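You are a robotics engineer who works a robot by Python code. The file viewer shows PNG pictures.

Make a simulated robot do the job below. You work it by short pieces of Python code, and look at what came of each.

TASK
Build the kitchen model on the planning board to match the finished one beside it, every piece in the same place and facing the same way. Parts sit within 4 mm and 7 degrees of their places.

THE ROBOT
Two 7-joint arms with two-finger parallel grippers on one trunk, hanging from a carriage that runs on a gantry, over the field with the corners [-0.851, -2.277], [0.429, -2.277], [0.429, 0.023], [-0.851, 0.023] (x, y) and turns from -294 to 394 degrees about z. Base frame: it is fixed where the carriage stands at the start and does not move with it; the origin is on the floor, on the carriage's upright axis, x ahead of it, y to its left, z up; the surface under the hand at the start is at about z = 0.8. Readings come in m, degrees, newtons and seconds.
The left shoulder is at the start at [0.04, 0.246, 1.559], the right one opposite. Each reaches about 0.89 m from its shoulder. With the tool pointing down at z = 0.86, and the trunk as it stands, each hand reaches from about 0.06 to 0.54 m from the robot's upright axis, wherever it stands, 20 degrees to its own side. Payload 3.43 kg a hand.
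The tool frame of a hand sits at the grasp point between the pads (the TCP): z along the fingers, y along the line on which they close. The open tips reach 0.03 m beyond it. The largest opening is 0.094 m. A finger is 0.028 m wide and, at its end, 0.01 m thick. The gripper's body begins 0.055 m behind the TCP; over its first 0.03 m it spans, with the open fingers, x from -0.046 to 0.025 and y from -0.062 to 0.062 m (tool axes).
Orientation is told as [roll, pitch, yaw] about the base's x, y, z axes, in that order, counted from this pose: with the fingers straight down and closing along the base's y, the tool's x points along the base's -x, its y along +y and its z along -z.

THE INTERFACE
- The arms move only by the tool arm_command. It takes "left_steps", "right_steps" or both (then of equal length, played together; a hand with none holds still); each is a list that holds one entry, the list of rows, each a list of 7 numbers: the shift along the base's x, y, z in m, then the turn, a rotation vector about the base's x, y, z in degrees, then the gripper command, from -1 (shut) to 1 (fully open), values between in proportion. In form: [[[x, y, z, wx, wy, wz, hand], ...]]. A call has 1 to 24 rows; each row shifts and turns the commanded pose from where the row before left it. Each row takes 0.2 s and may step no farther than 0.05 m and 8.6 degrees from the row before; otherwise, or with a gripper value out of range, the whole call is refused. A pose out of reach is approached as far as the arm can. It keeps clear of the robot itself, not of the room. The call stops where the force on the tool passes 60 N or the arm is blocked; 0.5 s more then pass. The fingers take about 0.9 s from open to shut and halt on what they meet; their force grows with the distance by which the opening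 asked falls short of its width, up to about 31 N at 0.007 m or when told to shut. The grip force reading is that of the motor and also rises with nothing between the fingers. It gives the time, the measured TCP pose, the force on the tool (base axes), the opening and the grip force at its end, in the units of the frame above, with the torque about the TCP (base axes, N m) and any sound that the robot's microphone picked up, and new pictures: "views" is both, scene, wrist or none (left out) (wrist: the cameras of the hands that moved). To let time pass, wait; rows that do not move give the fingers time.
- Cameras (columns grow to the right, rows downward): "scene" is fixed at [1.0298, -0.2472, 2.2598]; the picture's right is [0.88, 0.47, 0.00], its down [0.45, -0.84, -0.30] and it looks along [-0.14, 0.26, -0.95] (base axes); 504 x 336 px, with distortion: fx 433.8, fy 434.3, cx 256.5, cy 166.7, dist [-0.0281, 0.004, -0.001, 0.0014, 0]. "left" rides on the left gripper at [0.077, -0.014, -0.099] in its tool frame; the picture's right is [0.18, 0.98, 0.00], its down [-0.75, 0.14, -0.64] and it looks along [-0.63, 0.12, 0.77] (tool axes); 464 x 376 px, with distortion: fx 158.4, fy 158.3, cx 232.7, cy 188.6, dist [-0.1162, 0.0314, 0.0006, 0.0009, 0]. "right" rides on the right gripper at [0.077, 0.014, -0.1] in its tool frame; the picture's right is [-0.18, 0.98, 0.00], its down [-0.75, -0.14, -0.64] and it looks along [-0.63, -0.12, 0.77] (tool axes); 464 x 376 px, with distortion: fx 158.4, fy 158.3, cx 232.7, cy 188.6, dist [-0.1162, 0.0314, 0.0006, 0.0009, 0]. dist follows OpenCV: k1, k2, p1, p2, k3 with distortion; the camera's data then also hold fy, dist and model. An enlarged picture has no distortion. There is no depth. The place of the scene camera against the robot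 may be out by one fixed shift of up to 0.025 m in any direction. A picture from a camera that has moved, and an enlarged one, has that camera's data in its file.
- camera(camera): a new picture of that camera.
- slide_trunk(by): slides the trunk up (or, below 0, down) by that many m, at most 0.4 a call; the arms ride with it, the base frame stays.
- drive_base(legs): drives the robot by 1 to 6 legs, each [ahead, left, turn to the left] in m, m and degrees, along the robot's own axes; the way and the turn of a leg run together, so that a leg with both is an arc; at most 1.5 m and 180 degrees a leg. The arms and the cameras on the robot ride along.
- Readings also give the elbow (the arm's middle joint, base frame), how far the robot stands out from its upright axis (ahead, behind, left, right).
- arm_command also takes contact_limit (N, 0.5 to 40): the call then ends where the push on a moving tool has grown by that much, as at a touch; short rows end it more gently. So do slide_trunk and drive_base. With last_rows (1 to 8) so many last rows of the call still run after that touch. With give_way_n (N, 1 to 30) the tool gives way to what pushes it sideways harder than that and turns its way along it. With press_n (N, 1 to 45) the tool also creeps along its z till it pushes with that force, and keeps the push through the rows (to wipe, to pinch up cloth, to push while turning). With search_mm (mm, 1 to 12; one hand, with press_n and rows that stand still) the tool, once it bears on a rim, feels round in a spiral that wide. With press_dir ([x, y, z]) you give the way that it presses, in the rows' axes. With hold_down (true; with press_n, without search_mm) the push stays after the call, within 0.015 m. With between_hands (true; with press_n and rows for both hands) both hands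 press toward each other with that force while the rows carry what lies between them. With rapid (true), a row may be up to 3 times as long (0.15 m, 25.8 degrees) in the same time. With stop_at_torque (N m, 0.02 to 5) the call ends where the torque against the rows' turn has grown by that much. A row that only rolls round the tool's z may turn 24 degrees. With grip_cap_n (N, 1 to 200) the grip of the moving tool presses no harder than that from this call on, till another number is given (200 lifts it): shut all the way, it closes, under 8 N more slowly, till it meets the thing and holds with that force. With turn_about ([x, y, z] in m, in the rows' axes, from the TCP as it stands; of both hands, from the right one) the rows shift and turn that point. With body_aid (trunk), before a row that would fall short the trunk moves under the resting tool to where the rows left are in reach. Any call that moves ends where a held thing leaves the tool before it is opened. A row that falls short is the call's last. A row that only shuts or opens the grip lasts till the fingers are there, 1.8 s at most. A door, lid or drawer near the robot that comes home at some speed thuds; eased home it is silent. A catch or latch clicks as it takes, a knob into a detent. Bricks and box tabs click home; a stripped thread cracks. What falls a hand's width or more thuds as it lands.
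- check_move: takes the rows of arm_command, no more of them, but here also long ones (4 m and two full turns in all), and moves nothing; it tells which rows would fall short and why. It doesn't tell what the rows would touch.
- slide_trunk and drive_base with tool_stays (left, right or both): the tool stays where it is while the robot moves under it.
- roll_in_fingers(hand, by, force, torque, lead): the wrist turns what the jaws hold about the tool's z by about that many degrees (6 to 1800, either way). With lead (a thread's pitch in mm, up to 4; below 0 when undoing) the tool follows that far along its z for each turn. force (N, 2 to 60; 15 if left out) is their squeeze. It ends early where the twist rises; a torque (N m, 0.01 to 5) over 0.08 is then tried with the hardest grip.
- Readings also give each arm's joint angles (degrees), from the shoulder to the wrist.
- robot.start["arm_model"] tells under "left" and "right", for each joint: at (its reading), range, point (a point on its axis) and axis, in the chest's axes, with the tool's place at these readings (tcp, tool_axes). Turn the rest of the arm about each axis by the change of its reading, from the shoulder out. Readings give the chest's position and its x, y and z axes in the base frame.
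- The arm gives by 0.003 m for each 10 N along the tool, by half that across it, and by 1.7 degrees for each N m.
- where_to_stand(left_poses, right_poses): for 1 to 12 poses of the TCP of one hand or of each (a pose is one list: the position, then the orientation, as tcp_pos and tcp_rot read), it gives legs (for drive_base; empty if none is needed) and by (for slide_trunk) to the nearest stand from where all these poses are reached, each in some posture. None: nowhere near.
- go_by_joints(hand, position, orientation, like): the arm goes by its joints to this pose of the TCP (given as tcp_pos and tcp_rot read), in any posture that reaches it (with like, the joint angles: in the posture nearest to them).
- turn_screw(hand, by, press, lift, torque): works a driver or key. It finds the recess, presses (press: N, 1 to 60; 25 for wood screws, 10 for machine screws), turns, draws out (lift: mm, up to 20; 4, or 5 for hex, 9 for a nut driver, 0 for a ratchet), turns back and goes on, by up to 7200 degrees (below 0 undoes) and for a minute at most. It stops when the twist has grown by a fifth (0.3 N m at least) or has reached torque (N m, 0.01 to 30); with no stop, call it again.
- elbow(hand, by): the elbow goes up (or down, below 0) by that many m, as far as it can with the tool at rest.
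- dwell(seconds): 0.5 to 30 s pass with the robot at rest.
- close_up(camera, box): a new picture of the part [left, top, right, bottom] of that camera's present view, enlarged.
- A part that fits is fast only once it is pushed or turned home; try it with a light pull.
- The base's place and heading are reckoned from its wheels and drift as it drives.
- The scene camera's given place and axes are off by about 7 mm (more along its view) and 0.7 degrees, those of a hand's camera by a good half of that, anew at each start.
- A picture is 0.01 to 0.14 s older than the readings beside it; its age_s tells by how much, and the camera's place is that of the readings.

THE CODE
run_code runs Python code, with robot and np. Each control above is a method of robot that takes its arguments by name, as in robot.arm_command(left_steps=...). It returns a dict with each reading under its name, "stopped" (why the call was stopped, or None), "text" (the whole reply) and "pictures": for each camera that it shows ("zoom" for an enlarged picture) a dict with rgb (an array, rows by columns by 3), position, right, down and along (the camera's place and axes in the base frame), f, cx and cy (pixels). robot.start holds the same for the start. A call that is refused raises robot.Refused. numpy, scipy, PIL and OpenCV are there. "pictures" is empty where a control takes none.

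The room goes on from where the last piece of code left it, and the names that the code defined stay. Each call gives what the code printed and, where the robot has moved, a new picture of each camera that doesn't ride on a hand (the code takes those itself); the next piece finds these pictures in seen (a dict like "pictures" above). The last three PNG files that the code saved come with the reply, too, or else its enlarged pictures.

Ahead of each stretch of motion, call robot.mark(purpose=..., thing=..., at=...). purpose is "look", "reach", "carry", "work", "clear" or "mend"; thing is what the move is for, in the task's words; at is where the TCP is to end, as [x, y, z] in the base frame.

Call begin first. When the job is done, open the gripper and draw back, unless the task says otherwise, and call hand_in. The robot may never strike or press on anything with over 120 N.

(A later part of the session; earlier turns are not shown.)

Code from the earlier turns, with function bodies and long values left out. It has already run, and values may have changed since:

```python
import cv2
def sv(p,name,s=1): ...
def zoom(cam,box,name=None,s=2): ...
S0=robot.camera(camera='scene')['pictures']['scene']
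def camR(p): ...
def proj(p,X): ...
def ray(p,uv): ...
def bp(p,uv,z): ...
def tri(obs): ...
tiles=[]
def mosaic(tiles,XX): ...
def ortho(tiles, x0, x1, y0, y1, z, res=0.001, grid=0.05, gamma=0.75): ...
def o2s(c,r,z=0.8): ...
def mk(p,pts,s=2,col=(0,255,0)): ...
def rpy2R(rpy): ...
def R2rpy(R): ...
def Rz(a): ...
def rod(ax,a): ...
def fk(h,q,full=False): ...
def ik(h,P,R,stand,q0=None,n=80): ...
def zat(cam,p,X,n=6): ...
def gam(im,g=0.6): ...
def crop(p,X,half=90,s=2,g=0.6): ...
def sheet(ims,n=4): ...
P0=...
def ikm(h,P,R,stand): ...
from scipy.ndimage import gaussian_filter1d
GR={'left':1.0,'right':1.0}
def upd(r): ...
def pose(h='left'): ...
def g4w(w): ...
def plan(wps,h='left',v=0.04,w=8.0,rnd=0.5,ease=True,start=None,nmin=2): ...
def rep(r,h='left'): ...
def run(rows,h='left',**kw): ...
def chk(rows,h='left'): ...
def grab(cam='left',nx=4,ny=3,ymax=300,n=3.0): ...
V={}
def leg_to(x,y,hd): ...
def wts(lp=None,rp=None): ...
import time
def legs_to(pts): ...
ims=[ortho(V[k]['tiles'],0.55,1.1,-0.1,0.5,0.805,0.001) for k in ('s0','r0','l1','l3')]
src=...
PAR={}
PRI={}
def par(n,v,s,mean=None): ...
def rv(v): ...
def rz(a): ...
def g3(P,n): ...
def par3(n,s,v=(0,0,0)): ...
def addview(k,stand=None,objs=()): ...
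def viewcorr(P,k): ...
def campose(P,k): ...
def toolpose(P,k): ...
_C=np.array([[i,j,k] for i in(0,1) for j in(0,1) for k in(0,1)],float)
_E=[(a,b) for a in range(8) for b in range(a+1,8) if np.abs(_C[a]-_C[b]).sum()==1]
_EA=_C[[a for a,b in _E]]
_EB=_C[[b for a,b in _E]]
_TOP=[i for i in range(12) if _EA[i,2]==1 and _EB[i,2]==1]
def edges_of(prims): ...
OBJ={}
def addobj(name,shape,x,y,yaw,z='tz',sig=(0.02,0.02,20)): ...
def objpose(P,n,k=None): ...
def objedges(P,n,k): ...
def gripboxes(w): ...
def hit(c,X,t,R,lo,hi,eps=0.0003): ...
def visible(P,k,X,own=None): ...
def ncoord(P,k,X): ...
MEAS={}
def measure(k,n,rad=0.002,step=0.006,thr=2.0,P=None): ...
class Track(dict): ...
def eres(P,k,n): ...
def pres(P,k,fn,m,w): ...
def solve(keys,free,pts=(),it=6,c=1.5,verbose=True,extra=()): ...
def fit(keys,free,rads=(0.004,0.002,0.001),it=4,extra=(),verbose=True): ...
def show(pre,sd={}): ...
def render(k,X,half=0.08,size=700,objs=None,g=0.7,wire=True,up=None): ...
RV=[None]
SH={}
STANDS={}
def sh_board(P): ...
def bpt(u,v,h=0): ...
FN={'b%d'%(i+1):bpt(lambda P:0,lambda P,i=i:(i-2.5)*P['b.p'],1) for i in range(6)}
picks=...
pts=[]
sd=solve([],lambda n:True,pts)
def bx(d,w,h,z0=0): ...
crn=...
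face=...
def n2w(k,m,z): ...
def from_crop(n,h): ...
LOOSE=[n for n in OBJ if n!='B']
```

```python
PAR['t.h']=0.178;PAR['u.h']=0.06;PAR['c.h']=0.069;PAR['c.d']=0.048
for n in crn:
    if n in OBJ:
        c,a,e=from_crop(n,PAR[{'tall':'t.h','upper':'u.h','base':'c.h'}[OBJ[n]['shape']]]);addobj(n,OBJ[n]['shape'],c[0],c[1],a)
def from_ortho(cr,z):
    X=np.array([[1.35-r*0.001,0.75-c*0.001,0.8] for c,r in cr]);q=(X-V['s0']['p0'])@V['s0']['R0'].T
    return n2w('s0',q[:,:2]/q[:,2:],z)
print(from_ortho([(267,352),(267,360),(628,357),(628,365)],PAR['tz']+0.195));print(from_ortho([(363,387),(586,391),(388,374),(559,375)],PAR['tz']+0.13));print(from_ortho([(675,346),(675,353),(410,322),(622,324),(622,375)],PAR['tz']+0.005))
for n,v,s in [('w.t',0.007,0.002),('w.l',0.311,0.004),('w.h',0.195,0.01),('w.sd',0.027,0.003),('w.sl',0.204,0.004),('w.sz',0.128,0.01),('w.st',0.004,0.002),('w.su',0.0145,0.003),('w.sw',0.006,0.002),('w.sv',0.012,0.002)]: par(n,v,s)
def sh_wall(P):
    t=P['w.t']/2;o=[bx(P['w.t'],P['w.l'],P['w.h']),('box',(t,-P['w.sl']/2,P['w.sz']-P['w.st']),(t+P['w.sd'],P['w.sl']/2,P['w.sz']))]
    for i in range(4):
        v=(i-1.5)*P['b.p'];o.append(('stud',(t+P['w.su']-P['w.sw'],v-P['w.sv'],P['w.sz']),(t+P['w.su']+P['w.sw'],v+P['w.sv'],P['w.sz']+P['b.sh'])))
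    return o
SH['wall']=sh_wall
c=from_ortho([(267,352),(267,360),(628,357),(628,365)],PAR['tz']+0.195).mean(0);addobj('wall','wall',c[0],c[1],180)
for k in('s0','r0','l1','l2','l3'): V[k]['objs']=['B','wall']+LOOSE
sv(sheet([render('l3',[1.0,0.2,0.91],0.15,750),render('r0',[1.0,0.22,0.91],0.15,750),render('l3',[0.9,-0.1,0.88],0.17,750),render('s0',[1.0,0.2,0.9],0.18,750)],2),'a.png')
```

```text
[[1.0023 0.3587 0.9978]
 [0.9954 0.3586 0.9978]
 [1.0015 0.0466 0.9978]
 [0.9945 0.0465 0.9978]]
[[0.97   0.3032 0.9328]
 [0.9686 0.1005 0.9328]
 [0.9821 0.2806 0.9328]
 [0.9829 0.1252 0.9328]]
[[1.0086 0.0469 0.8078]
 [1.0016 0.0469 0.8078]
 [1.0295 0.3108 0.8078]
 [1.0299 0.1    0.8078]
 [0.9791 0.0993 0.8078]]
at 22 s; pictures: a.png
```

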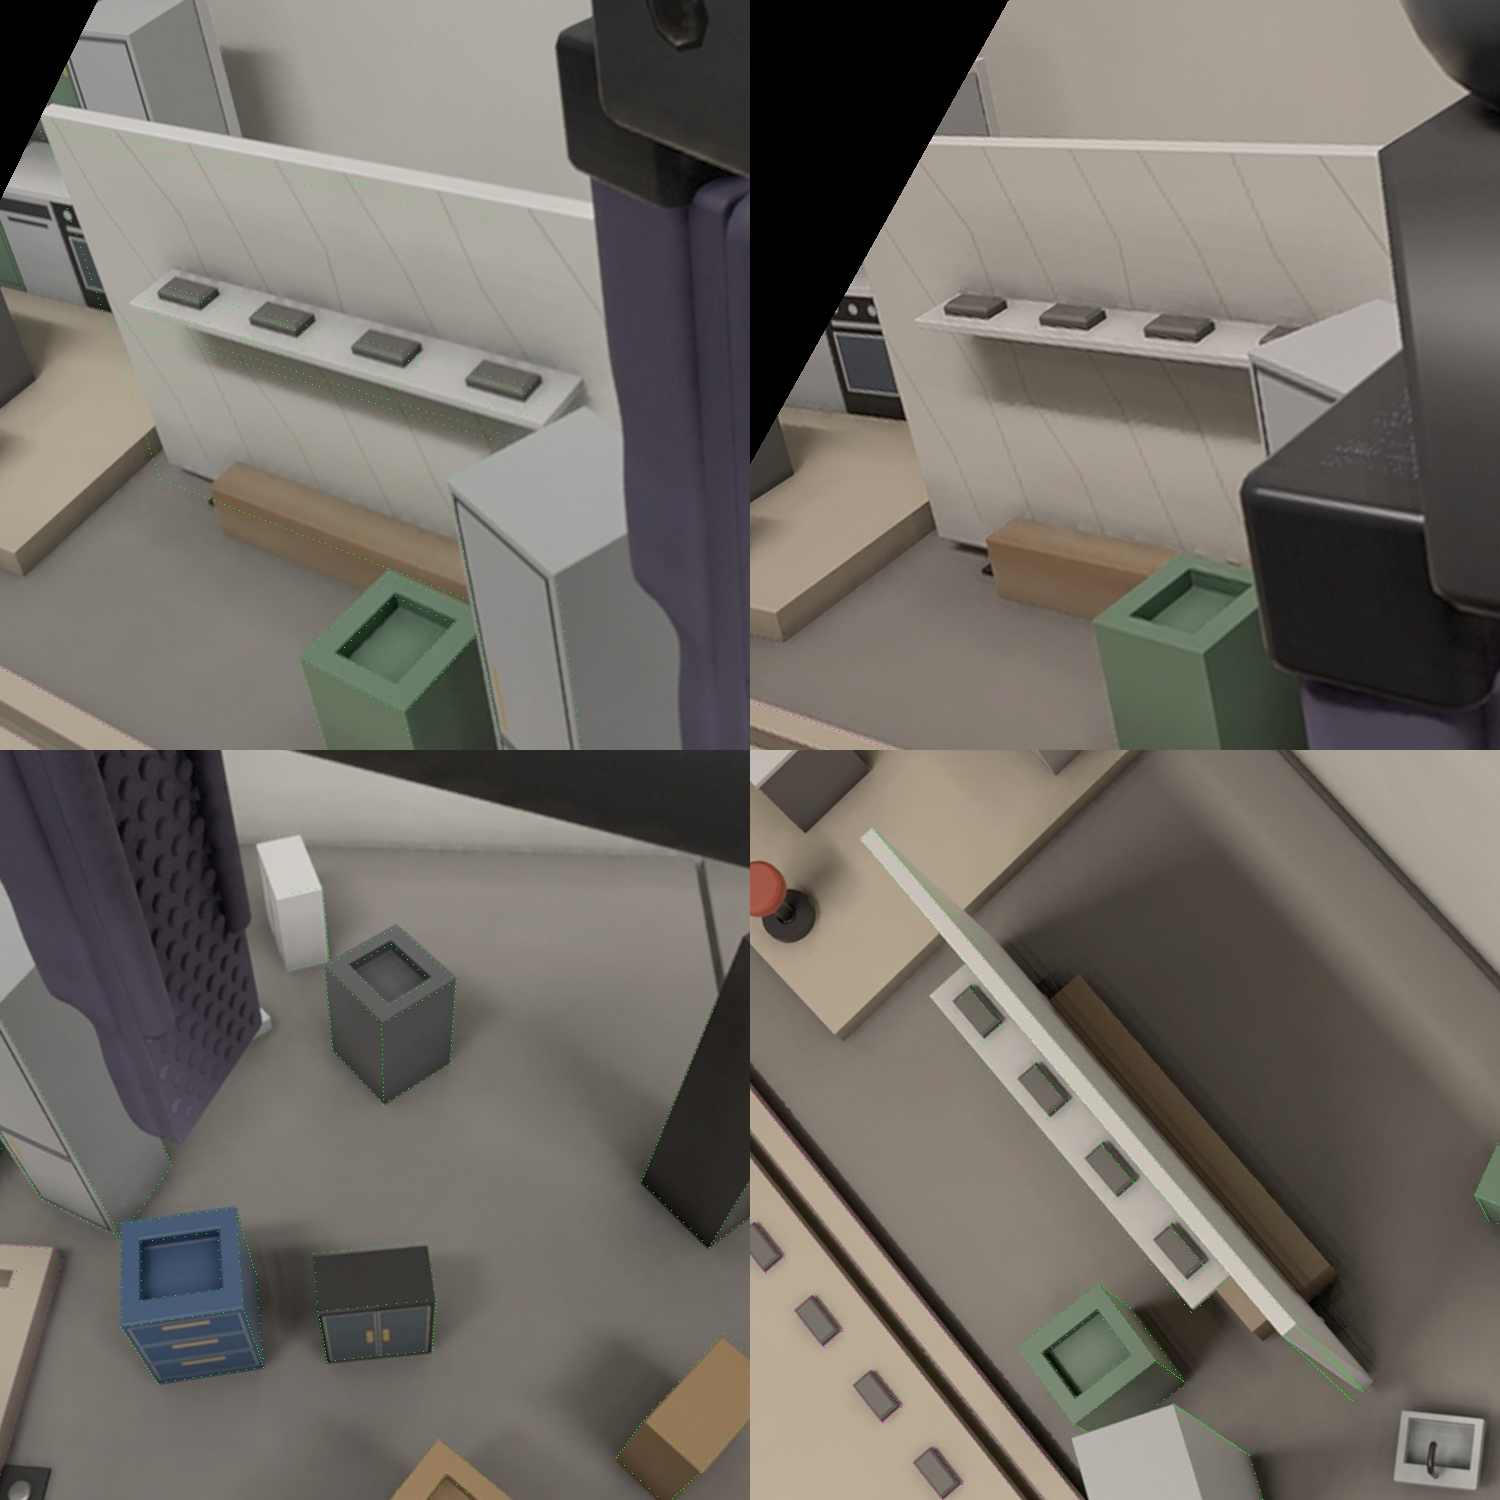

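```python
def free6(n,sz=0.003,sr=3):
    par(n+'.z',0,sz);par(n+'.rp',0,np.radians(sr));par(n+'.rq',0,np.radians(sr));z=OBJ[n]['z']
    def fn(P,k): return np.array([P[n+'.x'],P[n+'.y'],(P[z] if isinstance(z,str) else z(P))+P[n+'.z']]),rz(P[n+'.a'])@rv([P[n+'.rq'],P[n+'.rp'],0])
    OBJ[n]['fn']=fn
free6('wall',0.001);PAR['wall.rp']=np.radians(1.8);PAR['wall.x']=1.0055;PAR['w.h']=0.2;PAR['w.sz']=0.137;PAR['wall.y']=0.2005
def gb(w):
    h=w/2
    return [((-0.05,-0.075,-0.2),(0.026,0.075,-0.054)),((-0.015,h-0.001,-0.06),(0.015,h+0.021,0.008)),((-0.015,-h-0.021,-0.06),(0.015,-h+0.001,0.008)),
            ((-0.011,h-0.001,0.0),(0.011,h+0.013,0.031)),((-0.011,-h-0.013,0.0),(0.011,-h+0.001,0.031))]
gripboxes=gb
KEYS=[(k,n) for k in('s0','r0','l1','l2','l3') for n in V[k]['objs']]
t0=time.time()
sd=fit([kn for kn in KEYS if kn[0]!='l2'],lambda n:True,rads=(0.004,0.0025,0.0015))
sd=fit([kn for kn in KEYS if kn[0]=='l2'],('st2','l2'),rads=(0.006,0.003))
sd=fit(KEYS,lambda n:True,rads=(0.002,0.001));print(time.time()-t0)
show(('tz','b.','B.','scene','left','right','st','c.','t.','u.','w.','wall'),sd)
for n in LOOSE: show(n+'.')
sv(sheet([render('l3',[1.0,0.2,0.91],0.15,750),render('r0',[1.0,0.22,0.91],0.15,750),render('l3',[0.86,0.06,0.86],0.11,750),render('s0',[1.0,0.2,0.9],0.18,750)],2),'a.png')
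```

```text
n 4040 med 0.39 in 0.97
n 405 med 0.42 in 0.95
n 4437 med 0.38 in 0.97
7.066081285476685
tz=801.43±2.86  b.th=15.57±0.15  b.back=46.83±0.27  b.front=202.73±1.11  b.hw=172.02±0.94  b.p=51.58±0.28  b.su=6.69±0.05  b.sv=12.36±0.08  b.sh=2.45±0.08  b.isl=116.46±0.64  b.s0=24.14±0.16  b.s1=33.25±0.20  b.sl=155.55±0.87  B.x=813.13±2.98  B.y=230.69±3.22  B.a=0.10±0.25  scene.t0=-3.71±3.11  scene.t1=11.61±2.72  scene.t2=-9.61±6.51  scene.r0=0.53±0.02  scene.r1=0.28±0.08  scene.r2=0.67±0.24  left.t0=0.12±2.47  left.t1=1.06±2.29  left.t2=-1.09±2.25  left.r0=-0.10±0.07  left.r1=0.04±0.17  left.r2=-0.08±0.19  right.t0=0.60±2.85  right.t1=-1.52±2.53  right.t2=1.43±2.39  right.r0=-0.03±0.10  right.r1=0.18±0.20  right.r2=0.07±0.23  st0.0=-0.98±3.78  st0.1=4.53±4.49  st0.2=0.02±5.45  st1.0=-1.84±2.38  st1.1=3.55±2.44  st1.2=0.05±2.37  st2.0=-2.51±2.07  st2.1=0.24±1.96  st2.2=-0.00±2.37  c.d=48.19±0.27  c.w=50.14±0.28  c.h=71.74±0.40  c.pd=28.57±0.17  c.pw=34.58±0.20  t.h=178.92±0.99  u.d=26.98±0.16  u.w=50.08±0.28  u.h=59.96±0.36  w.t=7.96±0.09  w.l=308.29±1.71  w.h=197.66±1.16  w.sd=27.19±0.18  w.sl=202.30±1.13  w.sz=137.15±0.84  w.st=3.68±0.21  w.su=13.05±0.11  w.sw=6.90±0.06  w.sv=12.30±0.10  wall.x=1004.68±3.31  wall.y=200.52±3.38  wall.a=180.03±0.25  wall.z=1.79±0.38  wall.rp=1.81±0.03  wall.rq=-0.03±0.05
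white.x=601.12  white.y=-295.35  white.a=67.91
dw.x=689.00  dw.y=-236.14  dw.a=189.16
orange.x=729.58  orange.y=-138.57  orange.a=54.46
oven.x=667.28  oven.y=-9.15  oven.a=220.88
blue.x=829.36  blue.y=-22.80  blue.a=192.72
green.x=913.45  green.y=134.06  green.a=87.35
dg.x=1001.64  dg.y=-99.47  dg.a=-48.05
fridge.x=906.35  fridge.y=46.43  fridge.a=157.40
tall.x=922.24  tall.y=-271.31  tall.a=39.85
wo.x=788.93  wo.y=-241.18  wo.a=226.95
wd.x=832.83  wd.y=-103.62  wd.a=189.67
ww.x=1093.14  ww.y=-33.56  ww.a=111.57
wg.x=1126.76  wg.y=54.44  wg.a=205.07
at 22 s; pictures: a.png
```

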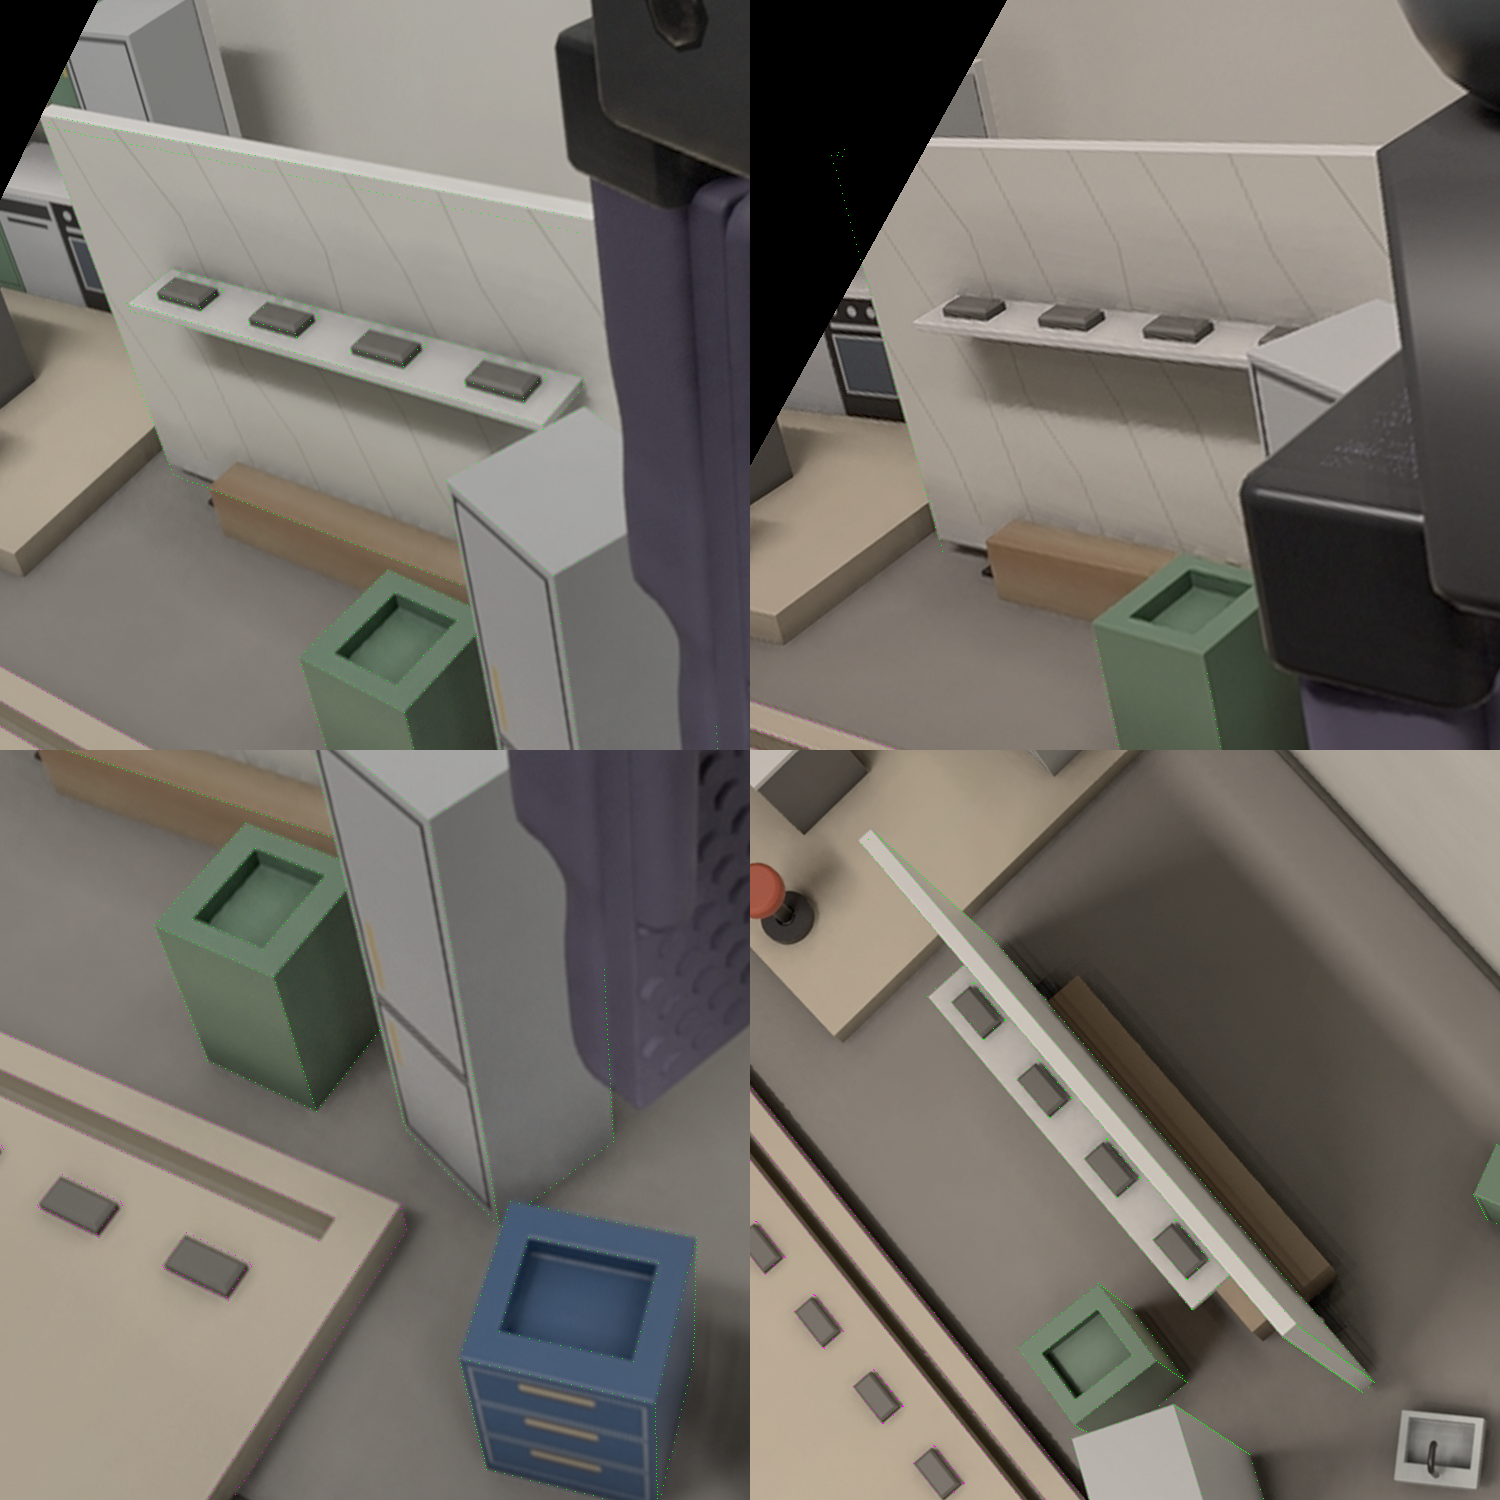

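```python
PAR['w.h']=0.2025
def wrap(a): return (a+180)%360-180
g=np.array([PAR['green.x'],PAR['green.y']]);ga=np.degrees(PAR['green.a'])
rows=plan([((0.86,0.06,1.09),[0,0,-70],g4w(0.075)),((g[0],g[1]+0.002,1.025),[0,0,ga-180],g4w(0.064))])
chk(rows)
robot.mark(purpose='reach',thing='green base unit',at=[float(g[0]),float(g[1]),0.886])
r=run(rows)
SCENE=['B','wall']+LOOSE
NV=[0]
def look(name=None,objs=None,nx=5,ny=4,ymax=260,n=4.0):
    NV[0]+=1;k=name or 'v%d'%NV[0];V[k]=grab('left',nx,ny,ymax,n);addview(k,None,objs or SCENE);return k
k=look();sv(V[k]['full'],'a.png',2)
```

```text
11 rows: left hand would fall short: row 1, 2, 3, 4, 5, 6, 7, 8, 9, 10, 11 (row 1: the arm would meet the robot's body; short by 0.01 m and 2.0 degrees; another posture of the arm reaches the last pose; with body_aid the robot looks for a place from which the rows are in reach)
t 22.8 stopped None | pos [0.7434, -0.1338, 1.1292] rot [0.0, 0.0, -21.0] F [0.1, -0.3, -0.5] T [-0.01, 0.01, -0.03] w 0.0941 gf 0.0 q [-21.3, 6.5, -17.1, 131.0, -0.9, -108.8, 18.2] chest [0.4254, -0.1931, 1.5585]
   > left hand out of reach, approached as far as the arm can: row 1 (row 1: the arm would meet the robot's body; short by 0.01 m and 2.0 degrees)
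   > left joints allow a turn about the tool's z of: [0.0, -170.0]
   > stops so far: 4
at 23 s; pictures: scene, a.png
```

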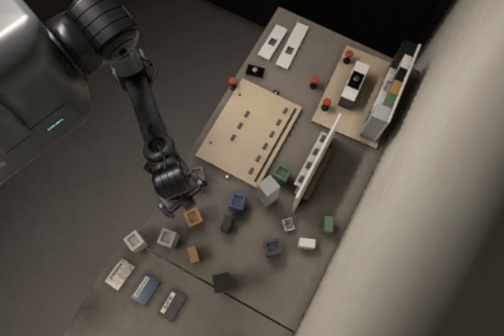

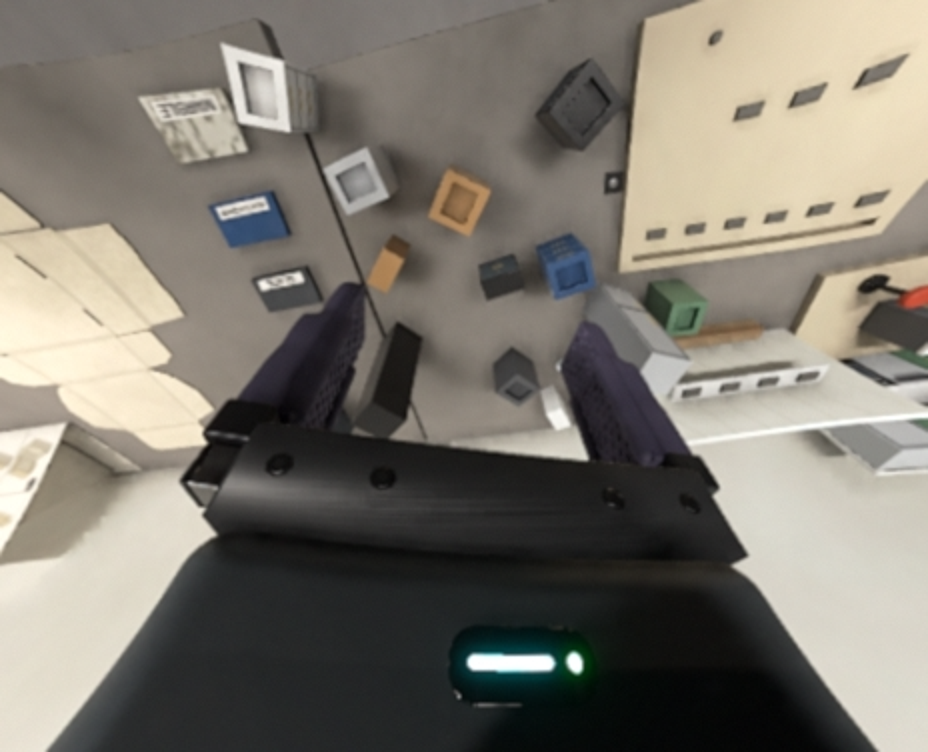

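```python
GR['left']=1.0
def ok(rows,h='left',quiet=False):
    t=robot.check_move(**{h+'_steps':[rows[:24]]})['text']
    if not quiet or 'every row' not in t: print(len(rows),'rows:',t[:420])
    return 'every row is in reach' in t
def go(wps,**kw):
    pk={a:kw.pop(a) for a in ('v','w','rnd','ease','start','nmin') if a in kw}
    rows=plan(wps,**pk)
    if not ok(rows,quiet=True): raise RuntimeError('not in reach')
    return run(rows,**kw)
for z1 in (1.09,1.07,1.05):
    rows=plan([((0.785,-0.07,z1),[0,0,-15],1),((0.87,0.07,1.04),[0,0,-70],g4w(0.075)),((g[0],g[1]+0.002,1.025),[0,0,ga-180],g4w(0.064))]);ok(rows)
```

```text
14 rows: left hand would fall short: row 4, 5, 6, 7, 8, 9, 10, 11, 12, 13, 14 (row 4: the arm would meet the robot's body; short by 0.023 m and 7.0 degrees; another posture of the arm reaches the last pose; with body_aid the robot looks for a place from which the rows are in reach)
14 rows: every row is in reach
14 rows: every row is in reach
at 23 s; pictures: scene
```

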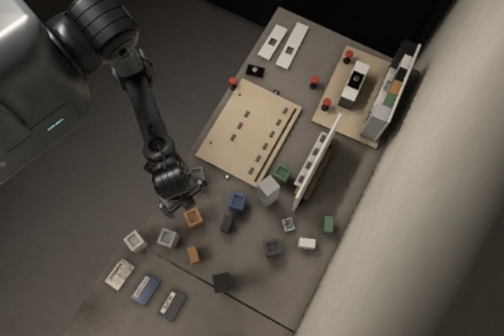

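```python
robot.mark(purpose='reach',thing='green base unit',at=[float(g[0]),float(g[1]),0.886])
r=go([((0.785,-0.07,1.06),[0,0,-17],1),((0.87,0.07,1.04),[0,0,-70],g4w(0.075)),((g[0],g[1]+0.002,1.025),[0,0,ga-180],g4w(0.064))])
k=look()
def kk(k,objs=None): return [(k,n) for n in (objs or V[k]['objs'])]
fit(kk('v1'),('v1.',),rads=(0.003,0.0015));KEYS+=kk('v1')
sd=fit(kk(k),(k+'.','left.'),rads=(0.006,0.003,0.0015));KEYS+=kk(k)
sd=fit(KEYS,lambda n:True,rads=(0.0015,))
show(('tz','b.','B.','left','c.','t.','w.','green',k),sd)
sv(V[k]['full'],'a.png',2);sv(render(k,[0.9,0.12,0.86],0.15,900),'b.png')
```

```text
t 26.6 stopped None | pos [0.9133, 0.1358, 1.0269] rot [0.2, -0.1, -92.7] F [0.4, 0.0, 0.3] T [0.0, 0.0, 0.0] w 0.0641 gf 0.0 q [1.2, -2.4, 45.2, 95.1, -30.0, -94.8, -87.9] chest [0.4254, -0.193, 1.5585]
   > left joints allow a turn about the tool's z of: [120.0, -340.0]
   > stops so far: 4
n 1303 med 0.39 in 0.98
n 625 med 0.57 in 0.92
n 4783 med 0.54 in 0.9
tz=803.28±2.46  b.th=15.62±0.13  b.back=46.65±0.19  b.front=202.24±0.80  b.hw=171.44±0.67  b.p=51.44±0.20  b.su=6.81±0.04  b.sv=12.21±0.06  b.sh=2.41±0.07  b.isl=116.40±0.46  b.s0=24.05±0.12  b.s1=33.11±0.15  b.sl=154.91±0.62  B.x=814.38±1.60  B.y=229.22±1.66  B.a=-0.05±0.21  left.t0=-0.66±1.40  left.t1=-1.69±1.66  left.t2=-2.03±1.88  left.r0=-0.06±0.05  left.r1=-0.04±0.14  left.r2=-0.02±0.17  c.d=48.10±0.19  c.w=49.98±0.20  c.h=71.41±0.29  c.pd=28.62±0.13  c.pw=34.45±0.15  t.h=178.82±0.71  green.x=914.28±1.19  green.y=132.87±1.23  green.a=87.02±0.24  w.t=7.99±0.07  w.l=308.42±1.23  w.h=203.72±0.98  w.sd=27.12±0.13  w.sl=202.00±0.82  w.sz=137.69±0.78  w.st=3.41±0.19  w.su=13.12±0.08  w.sw=6.97±0.04  w.sv=12.24±0.06  v2.t0=0.05±0.69  v2.t1=0.10±0.69  v2.t2=0.19±0.46  v2.r0=-0.00±0.05  v2.r1=0.05±0.05  v2.r2=-0.10±0.06
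at 27 s; pictures: scene, a.png, b.png
```

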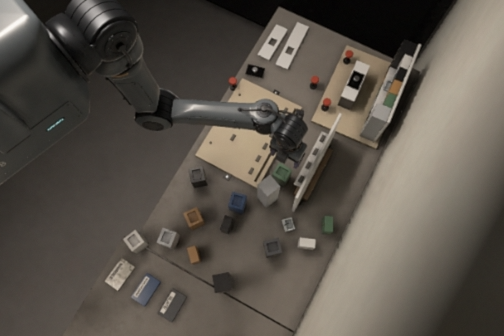

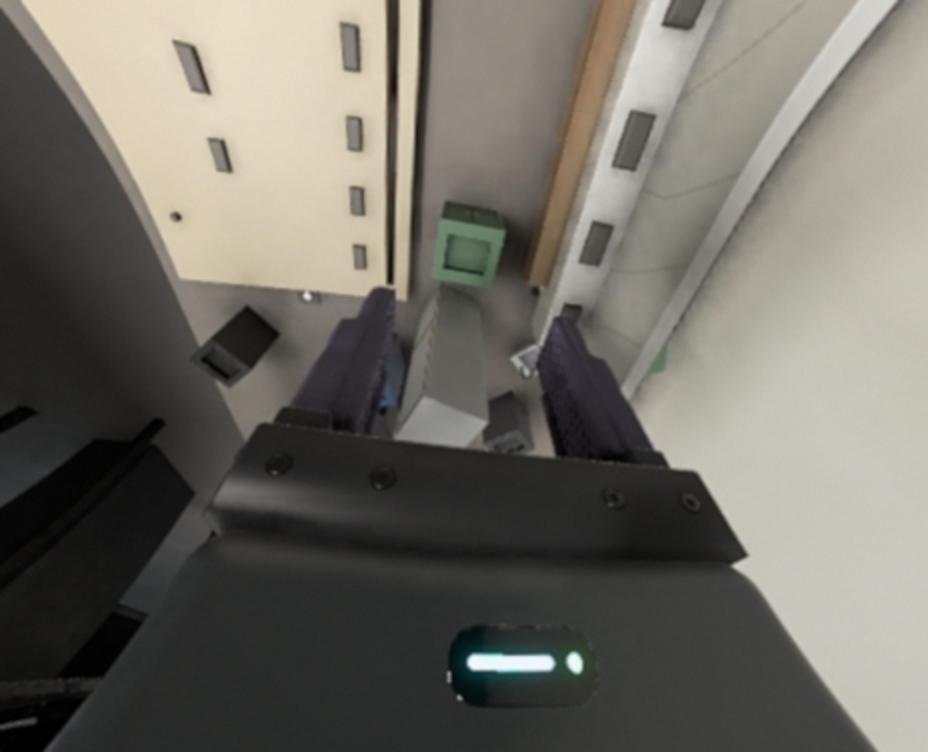

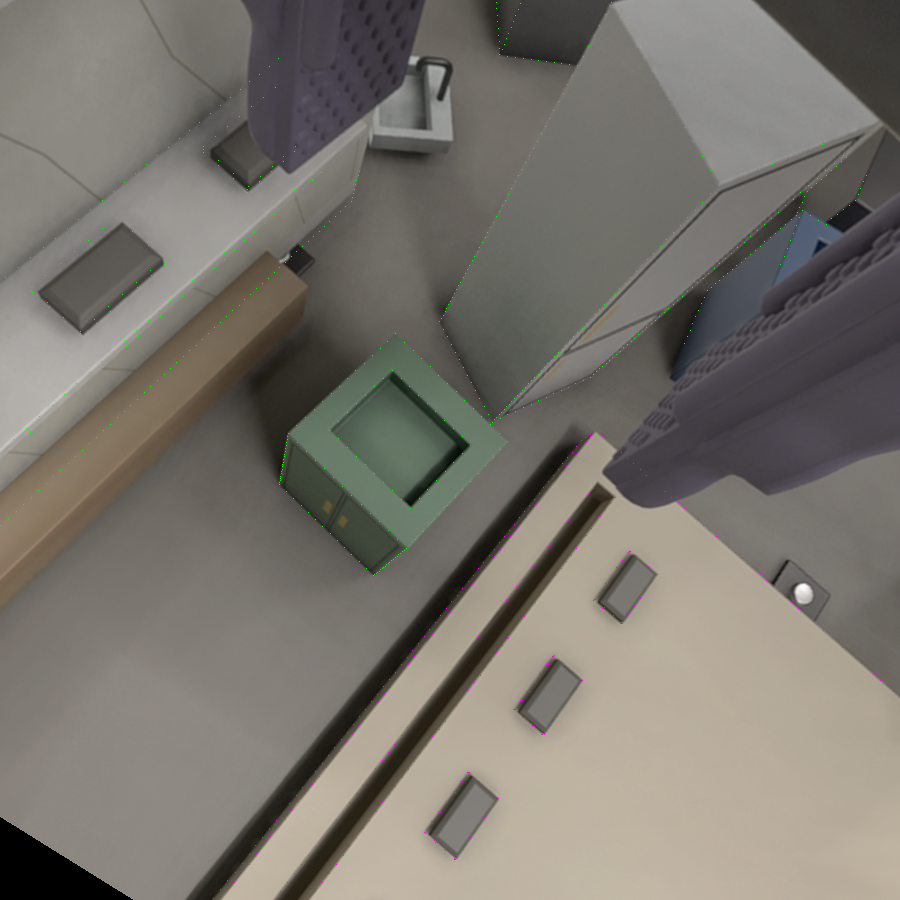

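```python
_BOT=[i for i in range(12) if _EA[i,2]==0 and _EB[i,2]==0]
par('b.ch',0.001,0.001)
def edges_of(prims):
    A=[];B=[]
    for kind,lo,hi in prims:
        lo=np.array(lo,float);d=np.array(hi,float)-lo
        if kind=='hole': A.append(lo+_EA[_TOP]*d);B.append(lo+_EB[_TOP]*d)
        elif kind=='box': A.append(lo+_EA*d);B.append(lo+_EB*d)
        elif kind=='stud': A.append(lo+_EA[_BOT]*d);B.append(lo+_EB[_BOT]*d)
    return (np.vstack(A),np.vstack(B)) if A else (np.zeros((0,3)),np.zeros((0,3)))
def stud(P,u,v,z):
    su,sv_,c,h=P['b.su'],P['b.sv'],P['b.ch'],P['b.sh']
    return [('stud',(u-su,v-sv_,z),(u+su,v+sv_,z+h*0.7)),('hole',(u-su+c,v-sv_+c,z),(u+su-c,v+sv_-c,z+h))]
def sh_board(P):
    th=P['b.th'];p=P['b.p'];o=[('box',(-P['b.front'],-P['b.hw'],0),(P['b.back'],P['b.hw'],th)),('hole',(P['b.s0'],-P['b.sl'],0),(P['b.s1'],P['b.sl'],th))]
    for u,v in [(0,(i-2.5)*p) for i in range(6)]+[(-P['b.isl'],(i-1)*p) for i in range(3)]: o+=stud(P,u,v,th)
    return o
def sh_wall(P):
    t=P['w.t']/2;o=[bx(P['w.t'],P['w.l'],P['w.h']),('box',(t,-P['w.sl']/2,P['w.sz']-P['w.st']),(t+P['w.sd'],P['w.sl']/2,P['w.sz']))]
    for i in range(4): o+=stud(P,t+P['w.su'],(i-1.5)*P['b.p'],P['w.sz'])
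    return o
SH['board']=sh_board;SH['wall']=sh_wall;PAR['b.sh']=0.0035;PAR['b.su']=0.007;PAR['b.sv']=0.0125
sd=fit(KEYS,lambda n:True,rads=(0.004,0.002,0.001))
show(('tz','b.','B.','left','c.','t.','w.','green','fridge','wall',k),sd)
sv(sheet([render(k,[0.815,0.2,0.82],0.04,600,g=0.9),render(k,[0.985,0.19,0.94],0.04,600,g=0.9),render('l3',[0.815,0.13,0.82],0.04,600,g=0.9),render(k,[1.015,0.0,0.82],0.04,600,g=0.9)],2),'b.png')
```

```text
n 5766 med 0.51 in 0.94
tz=803.25±2.46  b.th=15.54±0.12  b.back=46.57±0.19  b.front=202.16±0.79  b.hw=171.26±0.67  b.p=51.32±0.20  b.su=6.63±0.04  b.sv=12.00±0.06  b.sh=2.64±0.07  b.isl=116.14±0.46  b.s0=24.15±0.12  b.s1=33.01±0.15  b.sl=154.81±0.62  B.x=814.66±1.59  B.y=226.78±1.64  B.a=-0.06±0.21  left.t0=-0.21±1.39  left.t1=0.59±1.65  left.t2=-0.72±1.87  left.r0=-0.00±0.05  left.r1=0.09±0.14  left.r2=0.04±0.17  c.d=47.98±0.19  c.w=49.89±0.20  c.h=71.50±0.29  c.pd=28.42±0.12  c.pw=34.22±0.14  t.h=178.33±0.71  green.x=914.41±1.18  green.y=130.60±1.22  green.a=86.96±0.24  fridge.x=906.78±0.97  fridge.y=43.70±0.98  fridge.a=156.71±0.23  w.t=8.03±0.07  w.l=306.82±1.22  w.h=203.66±1.00  w.sd=26.94±0.13  w.sl=200.58±0.81  w.sz=137.13±0.81  w.st=0.07±0.19  w.su=13.01±0.08  w.sw=6.97  w.sv=12.24  wall.x=1005.14±1.35  wall.y=197.16±1.41  wall.a=179.89±0.21  wall.z=2.60±0.60  wall.rp=1.80±0.03  wall.rq=-0.43±0.04  v2.t0=-0.05±0.69  v2.t1=0.03±0.69  v2.t2=-0.60±0.46  v2.r0=0.17±0.05  v2.r1=0.00±0.05  v2.r2=-0.13±0.06  b.ch=-0.28±0.04
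at 27 s; pictures: b.png
```

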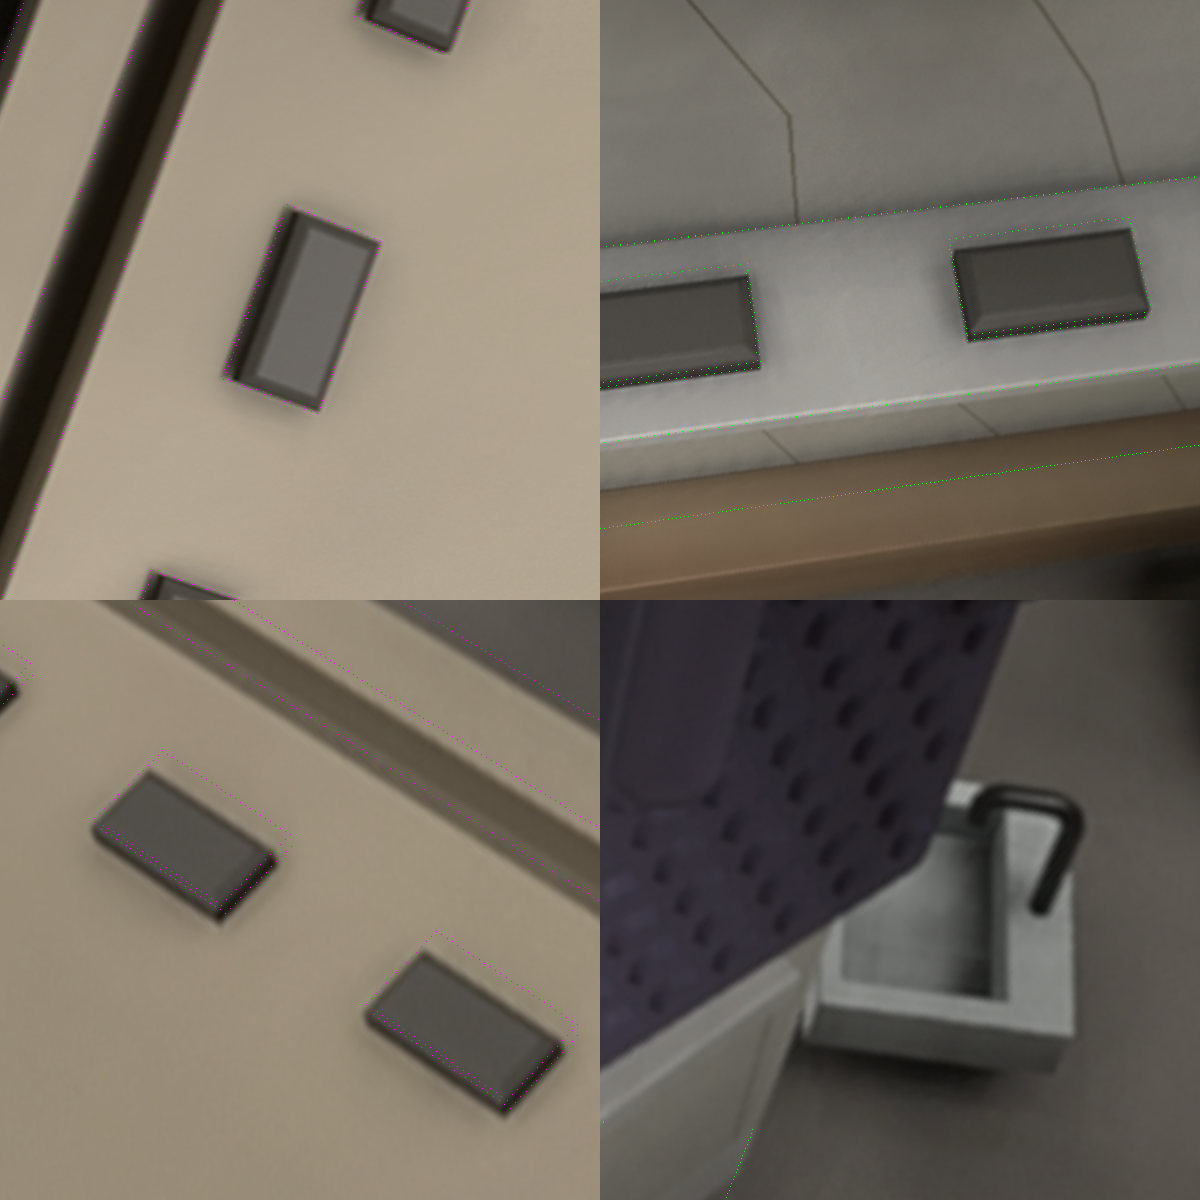

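```python
par('b.sh',0.0025,0.0005);par('b.sh2',0.004,0.0005);par('b.ch',0.0015,0.0003);par('w.st',0.004,0.0005);PAR['w.su']=0.0143
def stud(P,u,v,z):
    su,sv_,c,h=P['b.su'],P['b.sv'],P['b.ch'],P['b.sh']
    return [('box',(u-su,v-sv_,z),(u+su,v+sv_,z+h)),('hole',(u-su+c,v-sv_+c,z),(u+su-c,v+sv_-c,z+P['b.sh2']))]
def register(k,objs=None,rads=(0.006,0.003,0.0015),also=(),verbose=True):
    ns=[n for n in PAR if n.startswith(k+'.')] if V[k]['cam']!='scene' else [n for n in PAR if n.startswith('scene.')]
    old={n:PRI[n] for n in ns}
    for n in ns: PRI[n]=(PAR[n],0.004 if '.t' in n else np.radians(0.5))
    sd=fit(kk(k,objs),lambda n:n in ns or (bool(also) and n.startswith(tuple(also))),rads=rads,verbose=verbose)
    PRI.update(old);return sd
for q in('s0','r0','l1','l2','l3','v1','v2'): print(q,end=' ');register(q)
sd=solve(KEYS,lambda n:True);sd=fit(KEYS,lambda n:True,rads=(0.002,0.001,0.0007))
show(('tz','b.','B.','left','c.','t.','w.','green','fridge','wall',k,'l3','v1'),sd)
sv(sheet([render(k,[0.815,0.2,0.82],0.04,600,g=0.9),render(k,[0.985,0.19,0.94],0.04,600,g=0.9),render('l3',[0.815,0.13,0.82],0.04,600,g=0.9),render('l3',[0.985,0.2,0.97],0.12,600,g=0.9)],2),'b.png')
```

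```text
s0 n 1704 med 0.61 in 0.92
r0 n 865 med 0.43 in 0.97
l1 n 394 med 0.43 in 0.96
l2 n 448 med 0.34 in 0.96
l3 n 1443 med 0.69 in 0.94
v1 n 1429 med 0.68 in 0.93
v2 n 670 med 0.58 in 0.89
n 6953 med 0.4 in 0.95
n 7108 med 0.38 in 0.95
tz=803.55±2.45  b.th=15.33±0.11  b.back=46.79±0.19  b.front=201.47±0.79  b.hw=171.11±0.67  b.p=51.35±0.20  b.su=6.36±0.03  b.sv=12.02±0.05  b.sh=3.07±0.06  b.isl=115.52±0.45  b.s0=24.24±0.11  b.s1=33.33±0.15  b.sl=154.77±0.62  B.x=813.16±1.59  B.y=225.82±1.64  B.a=-0.11±0.21  left.t0=-2.18±1.39  left.t1=1.06±1.65  left.t2=-0.17±1.87  left.r0=-0.04±0.05  left.r1=0.09±0.14  left.r2=-0.14±0.17  l3.t0=-0.64±0.49  l3.t1=-0.32±0.49  l3.t2=0.23±0.35  l3.r0=-0.10±0.05  l3.r1=0.02±0.05  l3.r2=-0.12±0.06  c.d=47.96±0.19  c.w=49.95±0.20  c.h=71.42±0.29  c.pd=28.38±0.12  c.pw=34.33±0.14  t.h=178.26±0.70  green.x=912.92±1.18  green.y=129.43±1.22  green.a=87.04±0.23  fridge.x=905.50±0.97  fridge.y=42.28±0.98  fridge.a=157.34±0.23  w.t=8.39±0.07  w.l=306.86±1.22  w.h=202.05±0.84  w.sd=26.99±0.12  w.sl=201.21±0.82  w.sz=136.04±0.60  w.st=3.72±0.13  w.su=13.75±0.08  w.sw=6.97  w.sv=12.24  wall.x=1003.65±1.35  wall.y=195.08±1.40  wall.a=179.86±0.21  wall.z=2.53±0.28  wall.rp=1.70±0.03  wall.rq=-0.02±0.03  v1.t0=0.82±0.49  v1.t1=0.24±0.49  v1.t2=-0.76±0.34  v1.r0=0.06±0.05  v1.r1=-0.05±0.05  v1.r2=0.11±0.06  v2.t0=-0.14±0.69  v2.t1=0.11±0.69  v2.t2=-0.55±0.46  v2.r0=0.02±0.05  v2.r1=-0.00±0.05  v2.r2=0.02±0.06  b.ch=1.33±0.03  b.sh2=4.62±0.06
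at 27 s; pictures: b.png
```

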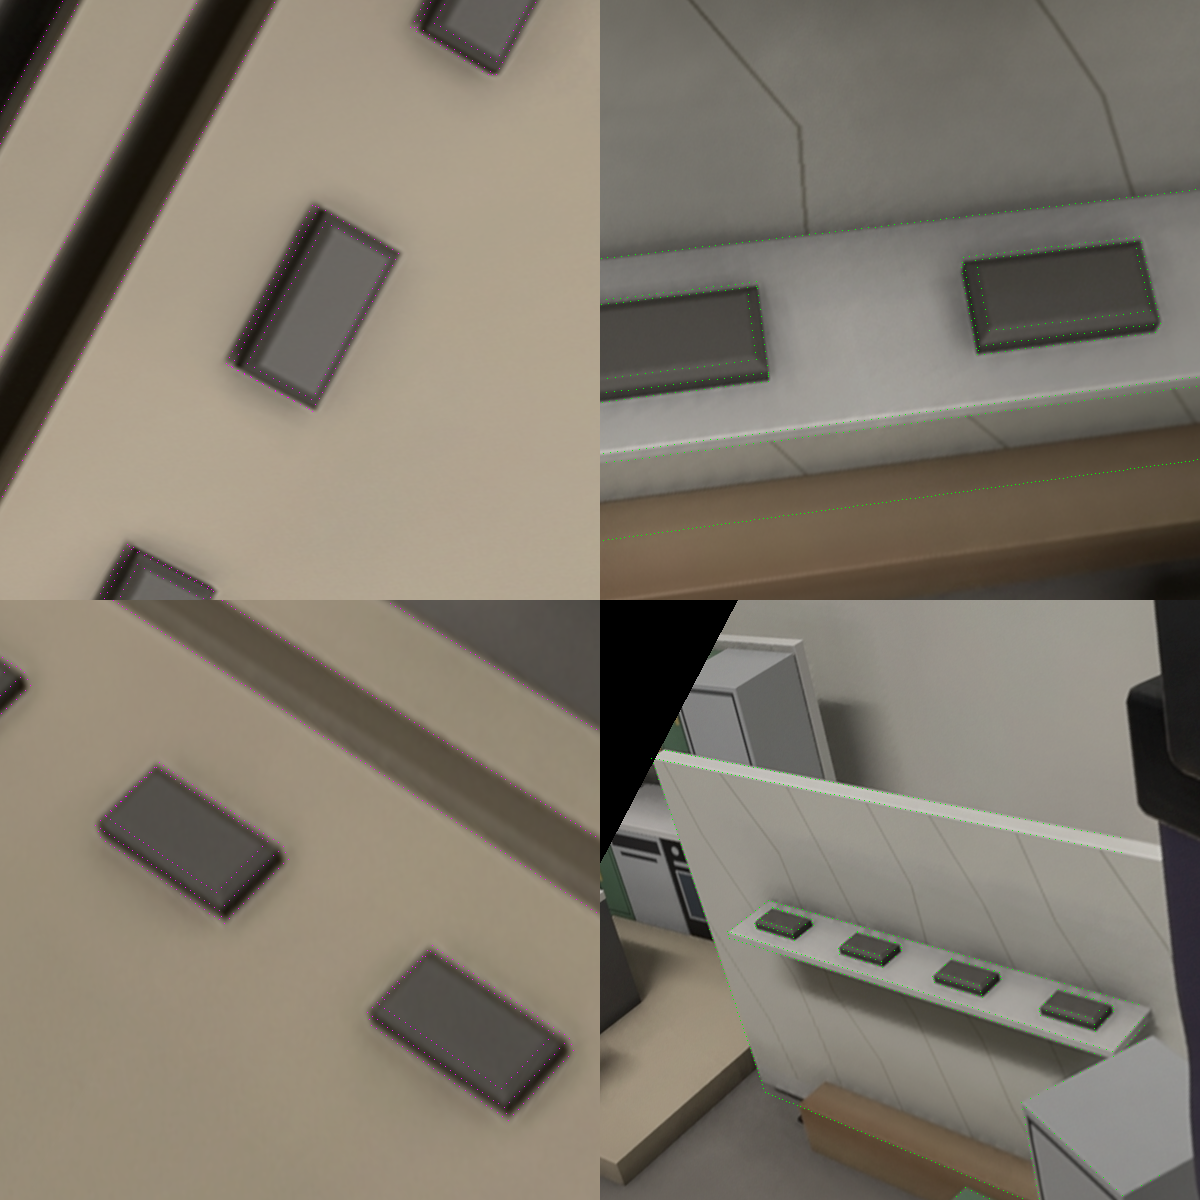

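```python
def P3(n): return np.array([PAR[n+'.x'],PAR[n+'.y']]),np.degrees(PAR[n+'.a'])
g,ga=P3('green');zt=PAR['tz']+PAR['c.h']
rows=plan([((g[0],g[1]+0.001,0.99),[0,0,ga-180]),((g[0],g[1]+0.001,zt+0.013),None)],v=0.028)+[[0,0,0,0,0,0,-1]]
ok(rows);r=run(rows)
k=look();sv(V[k]['full'],'a.png',2)
register(k,[n for n in SCENE if n!='green'])
sv(render(k,[*g,zt],0.06,900),'b.png')
```

```text
8 rows: every row is in reach
t 30.0 stopped None | pos [0.9132, 0.1295, 0.8862] rot [0.0, -0.1, -92.7] F [-0.1, -0.5, 0.2] T [0.02, 0.0, 0.01] w 0.0 gf 24.4 q [-0.5, 8.6, 30.8, 66.7, -22.1, -69.4, -82.7] chest [0.4255, -0.193, 1.5585]
   > left joints allow a turn about the tool's z of: [220.0, -360.0]
   > stops so far: 4
n 197 med 1.09 in 0.71
at 30 s; pictures: scene, a.png, b.png
```

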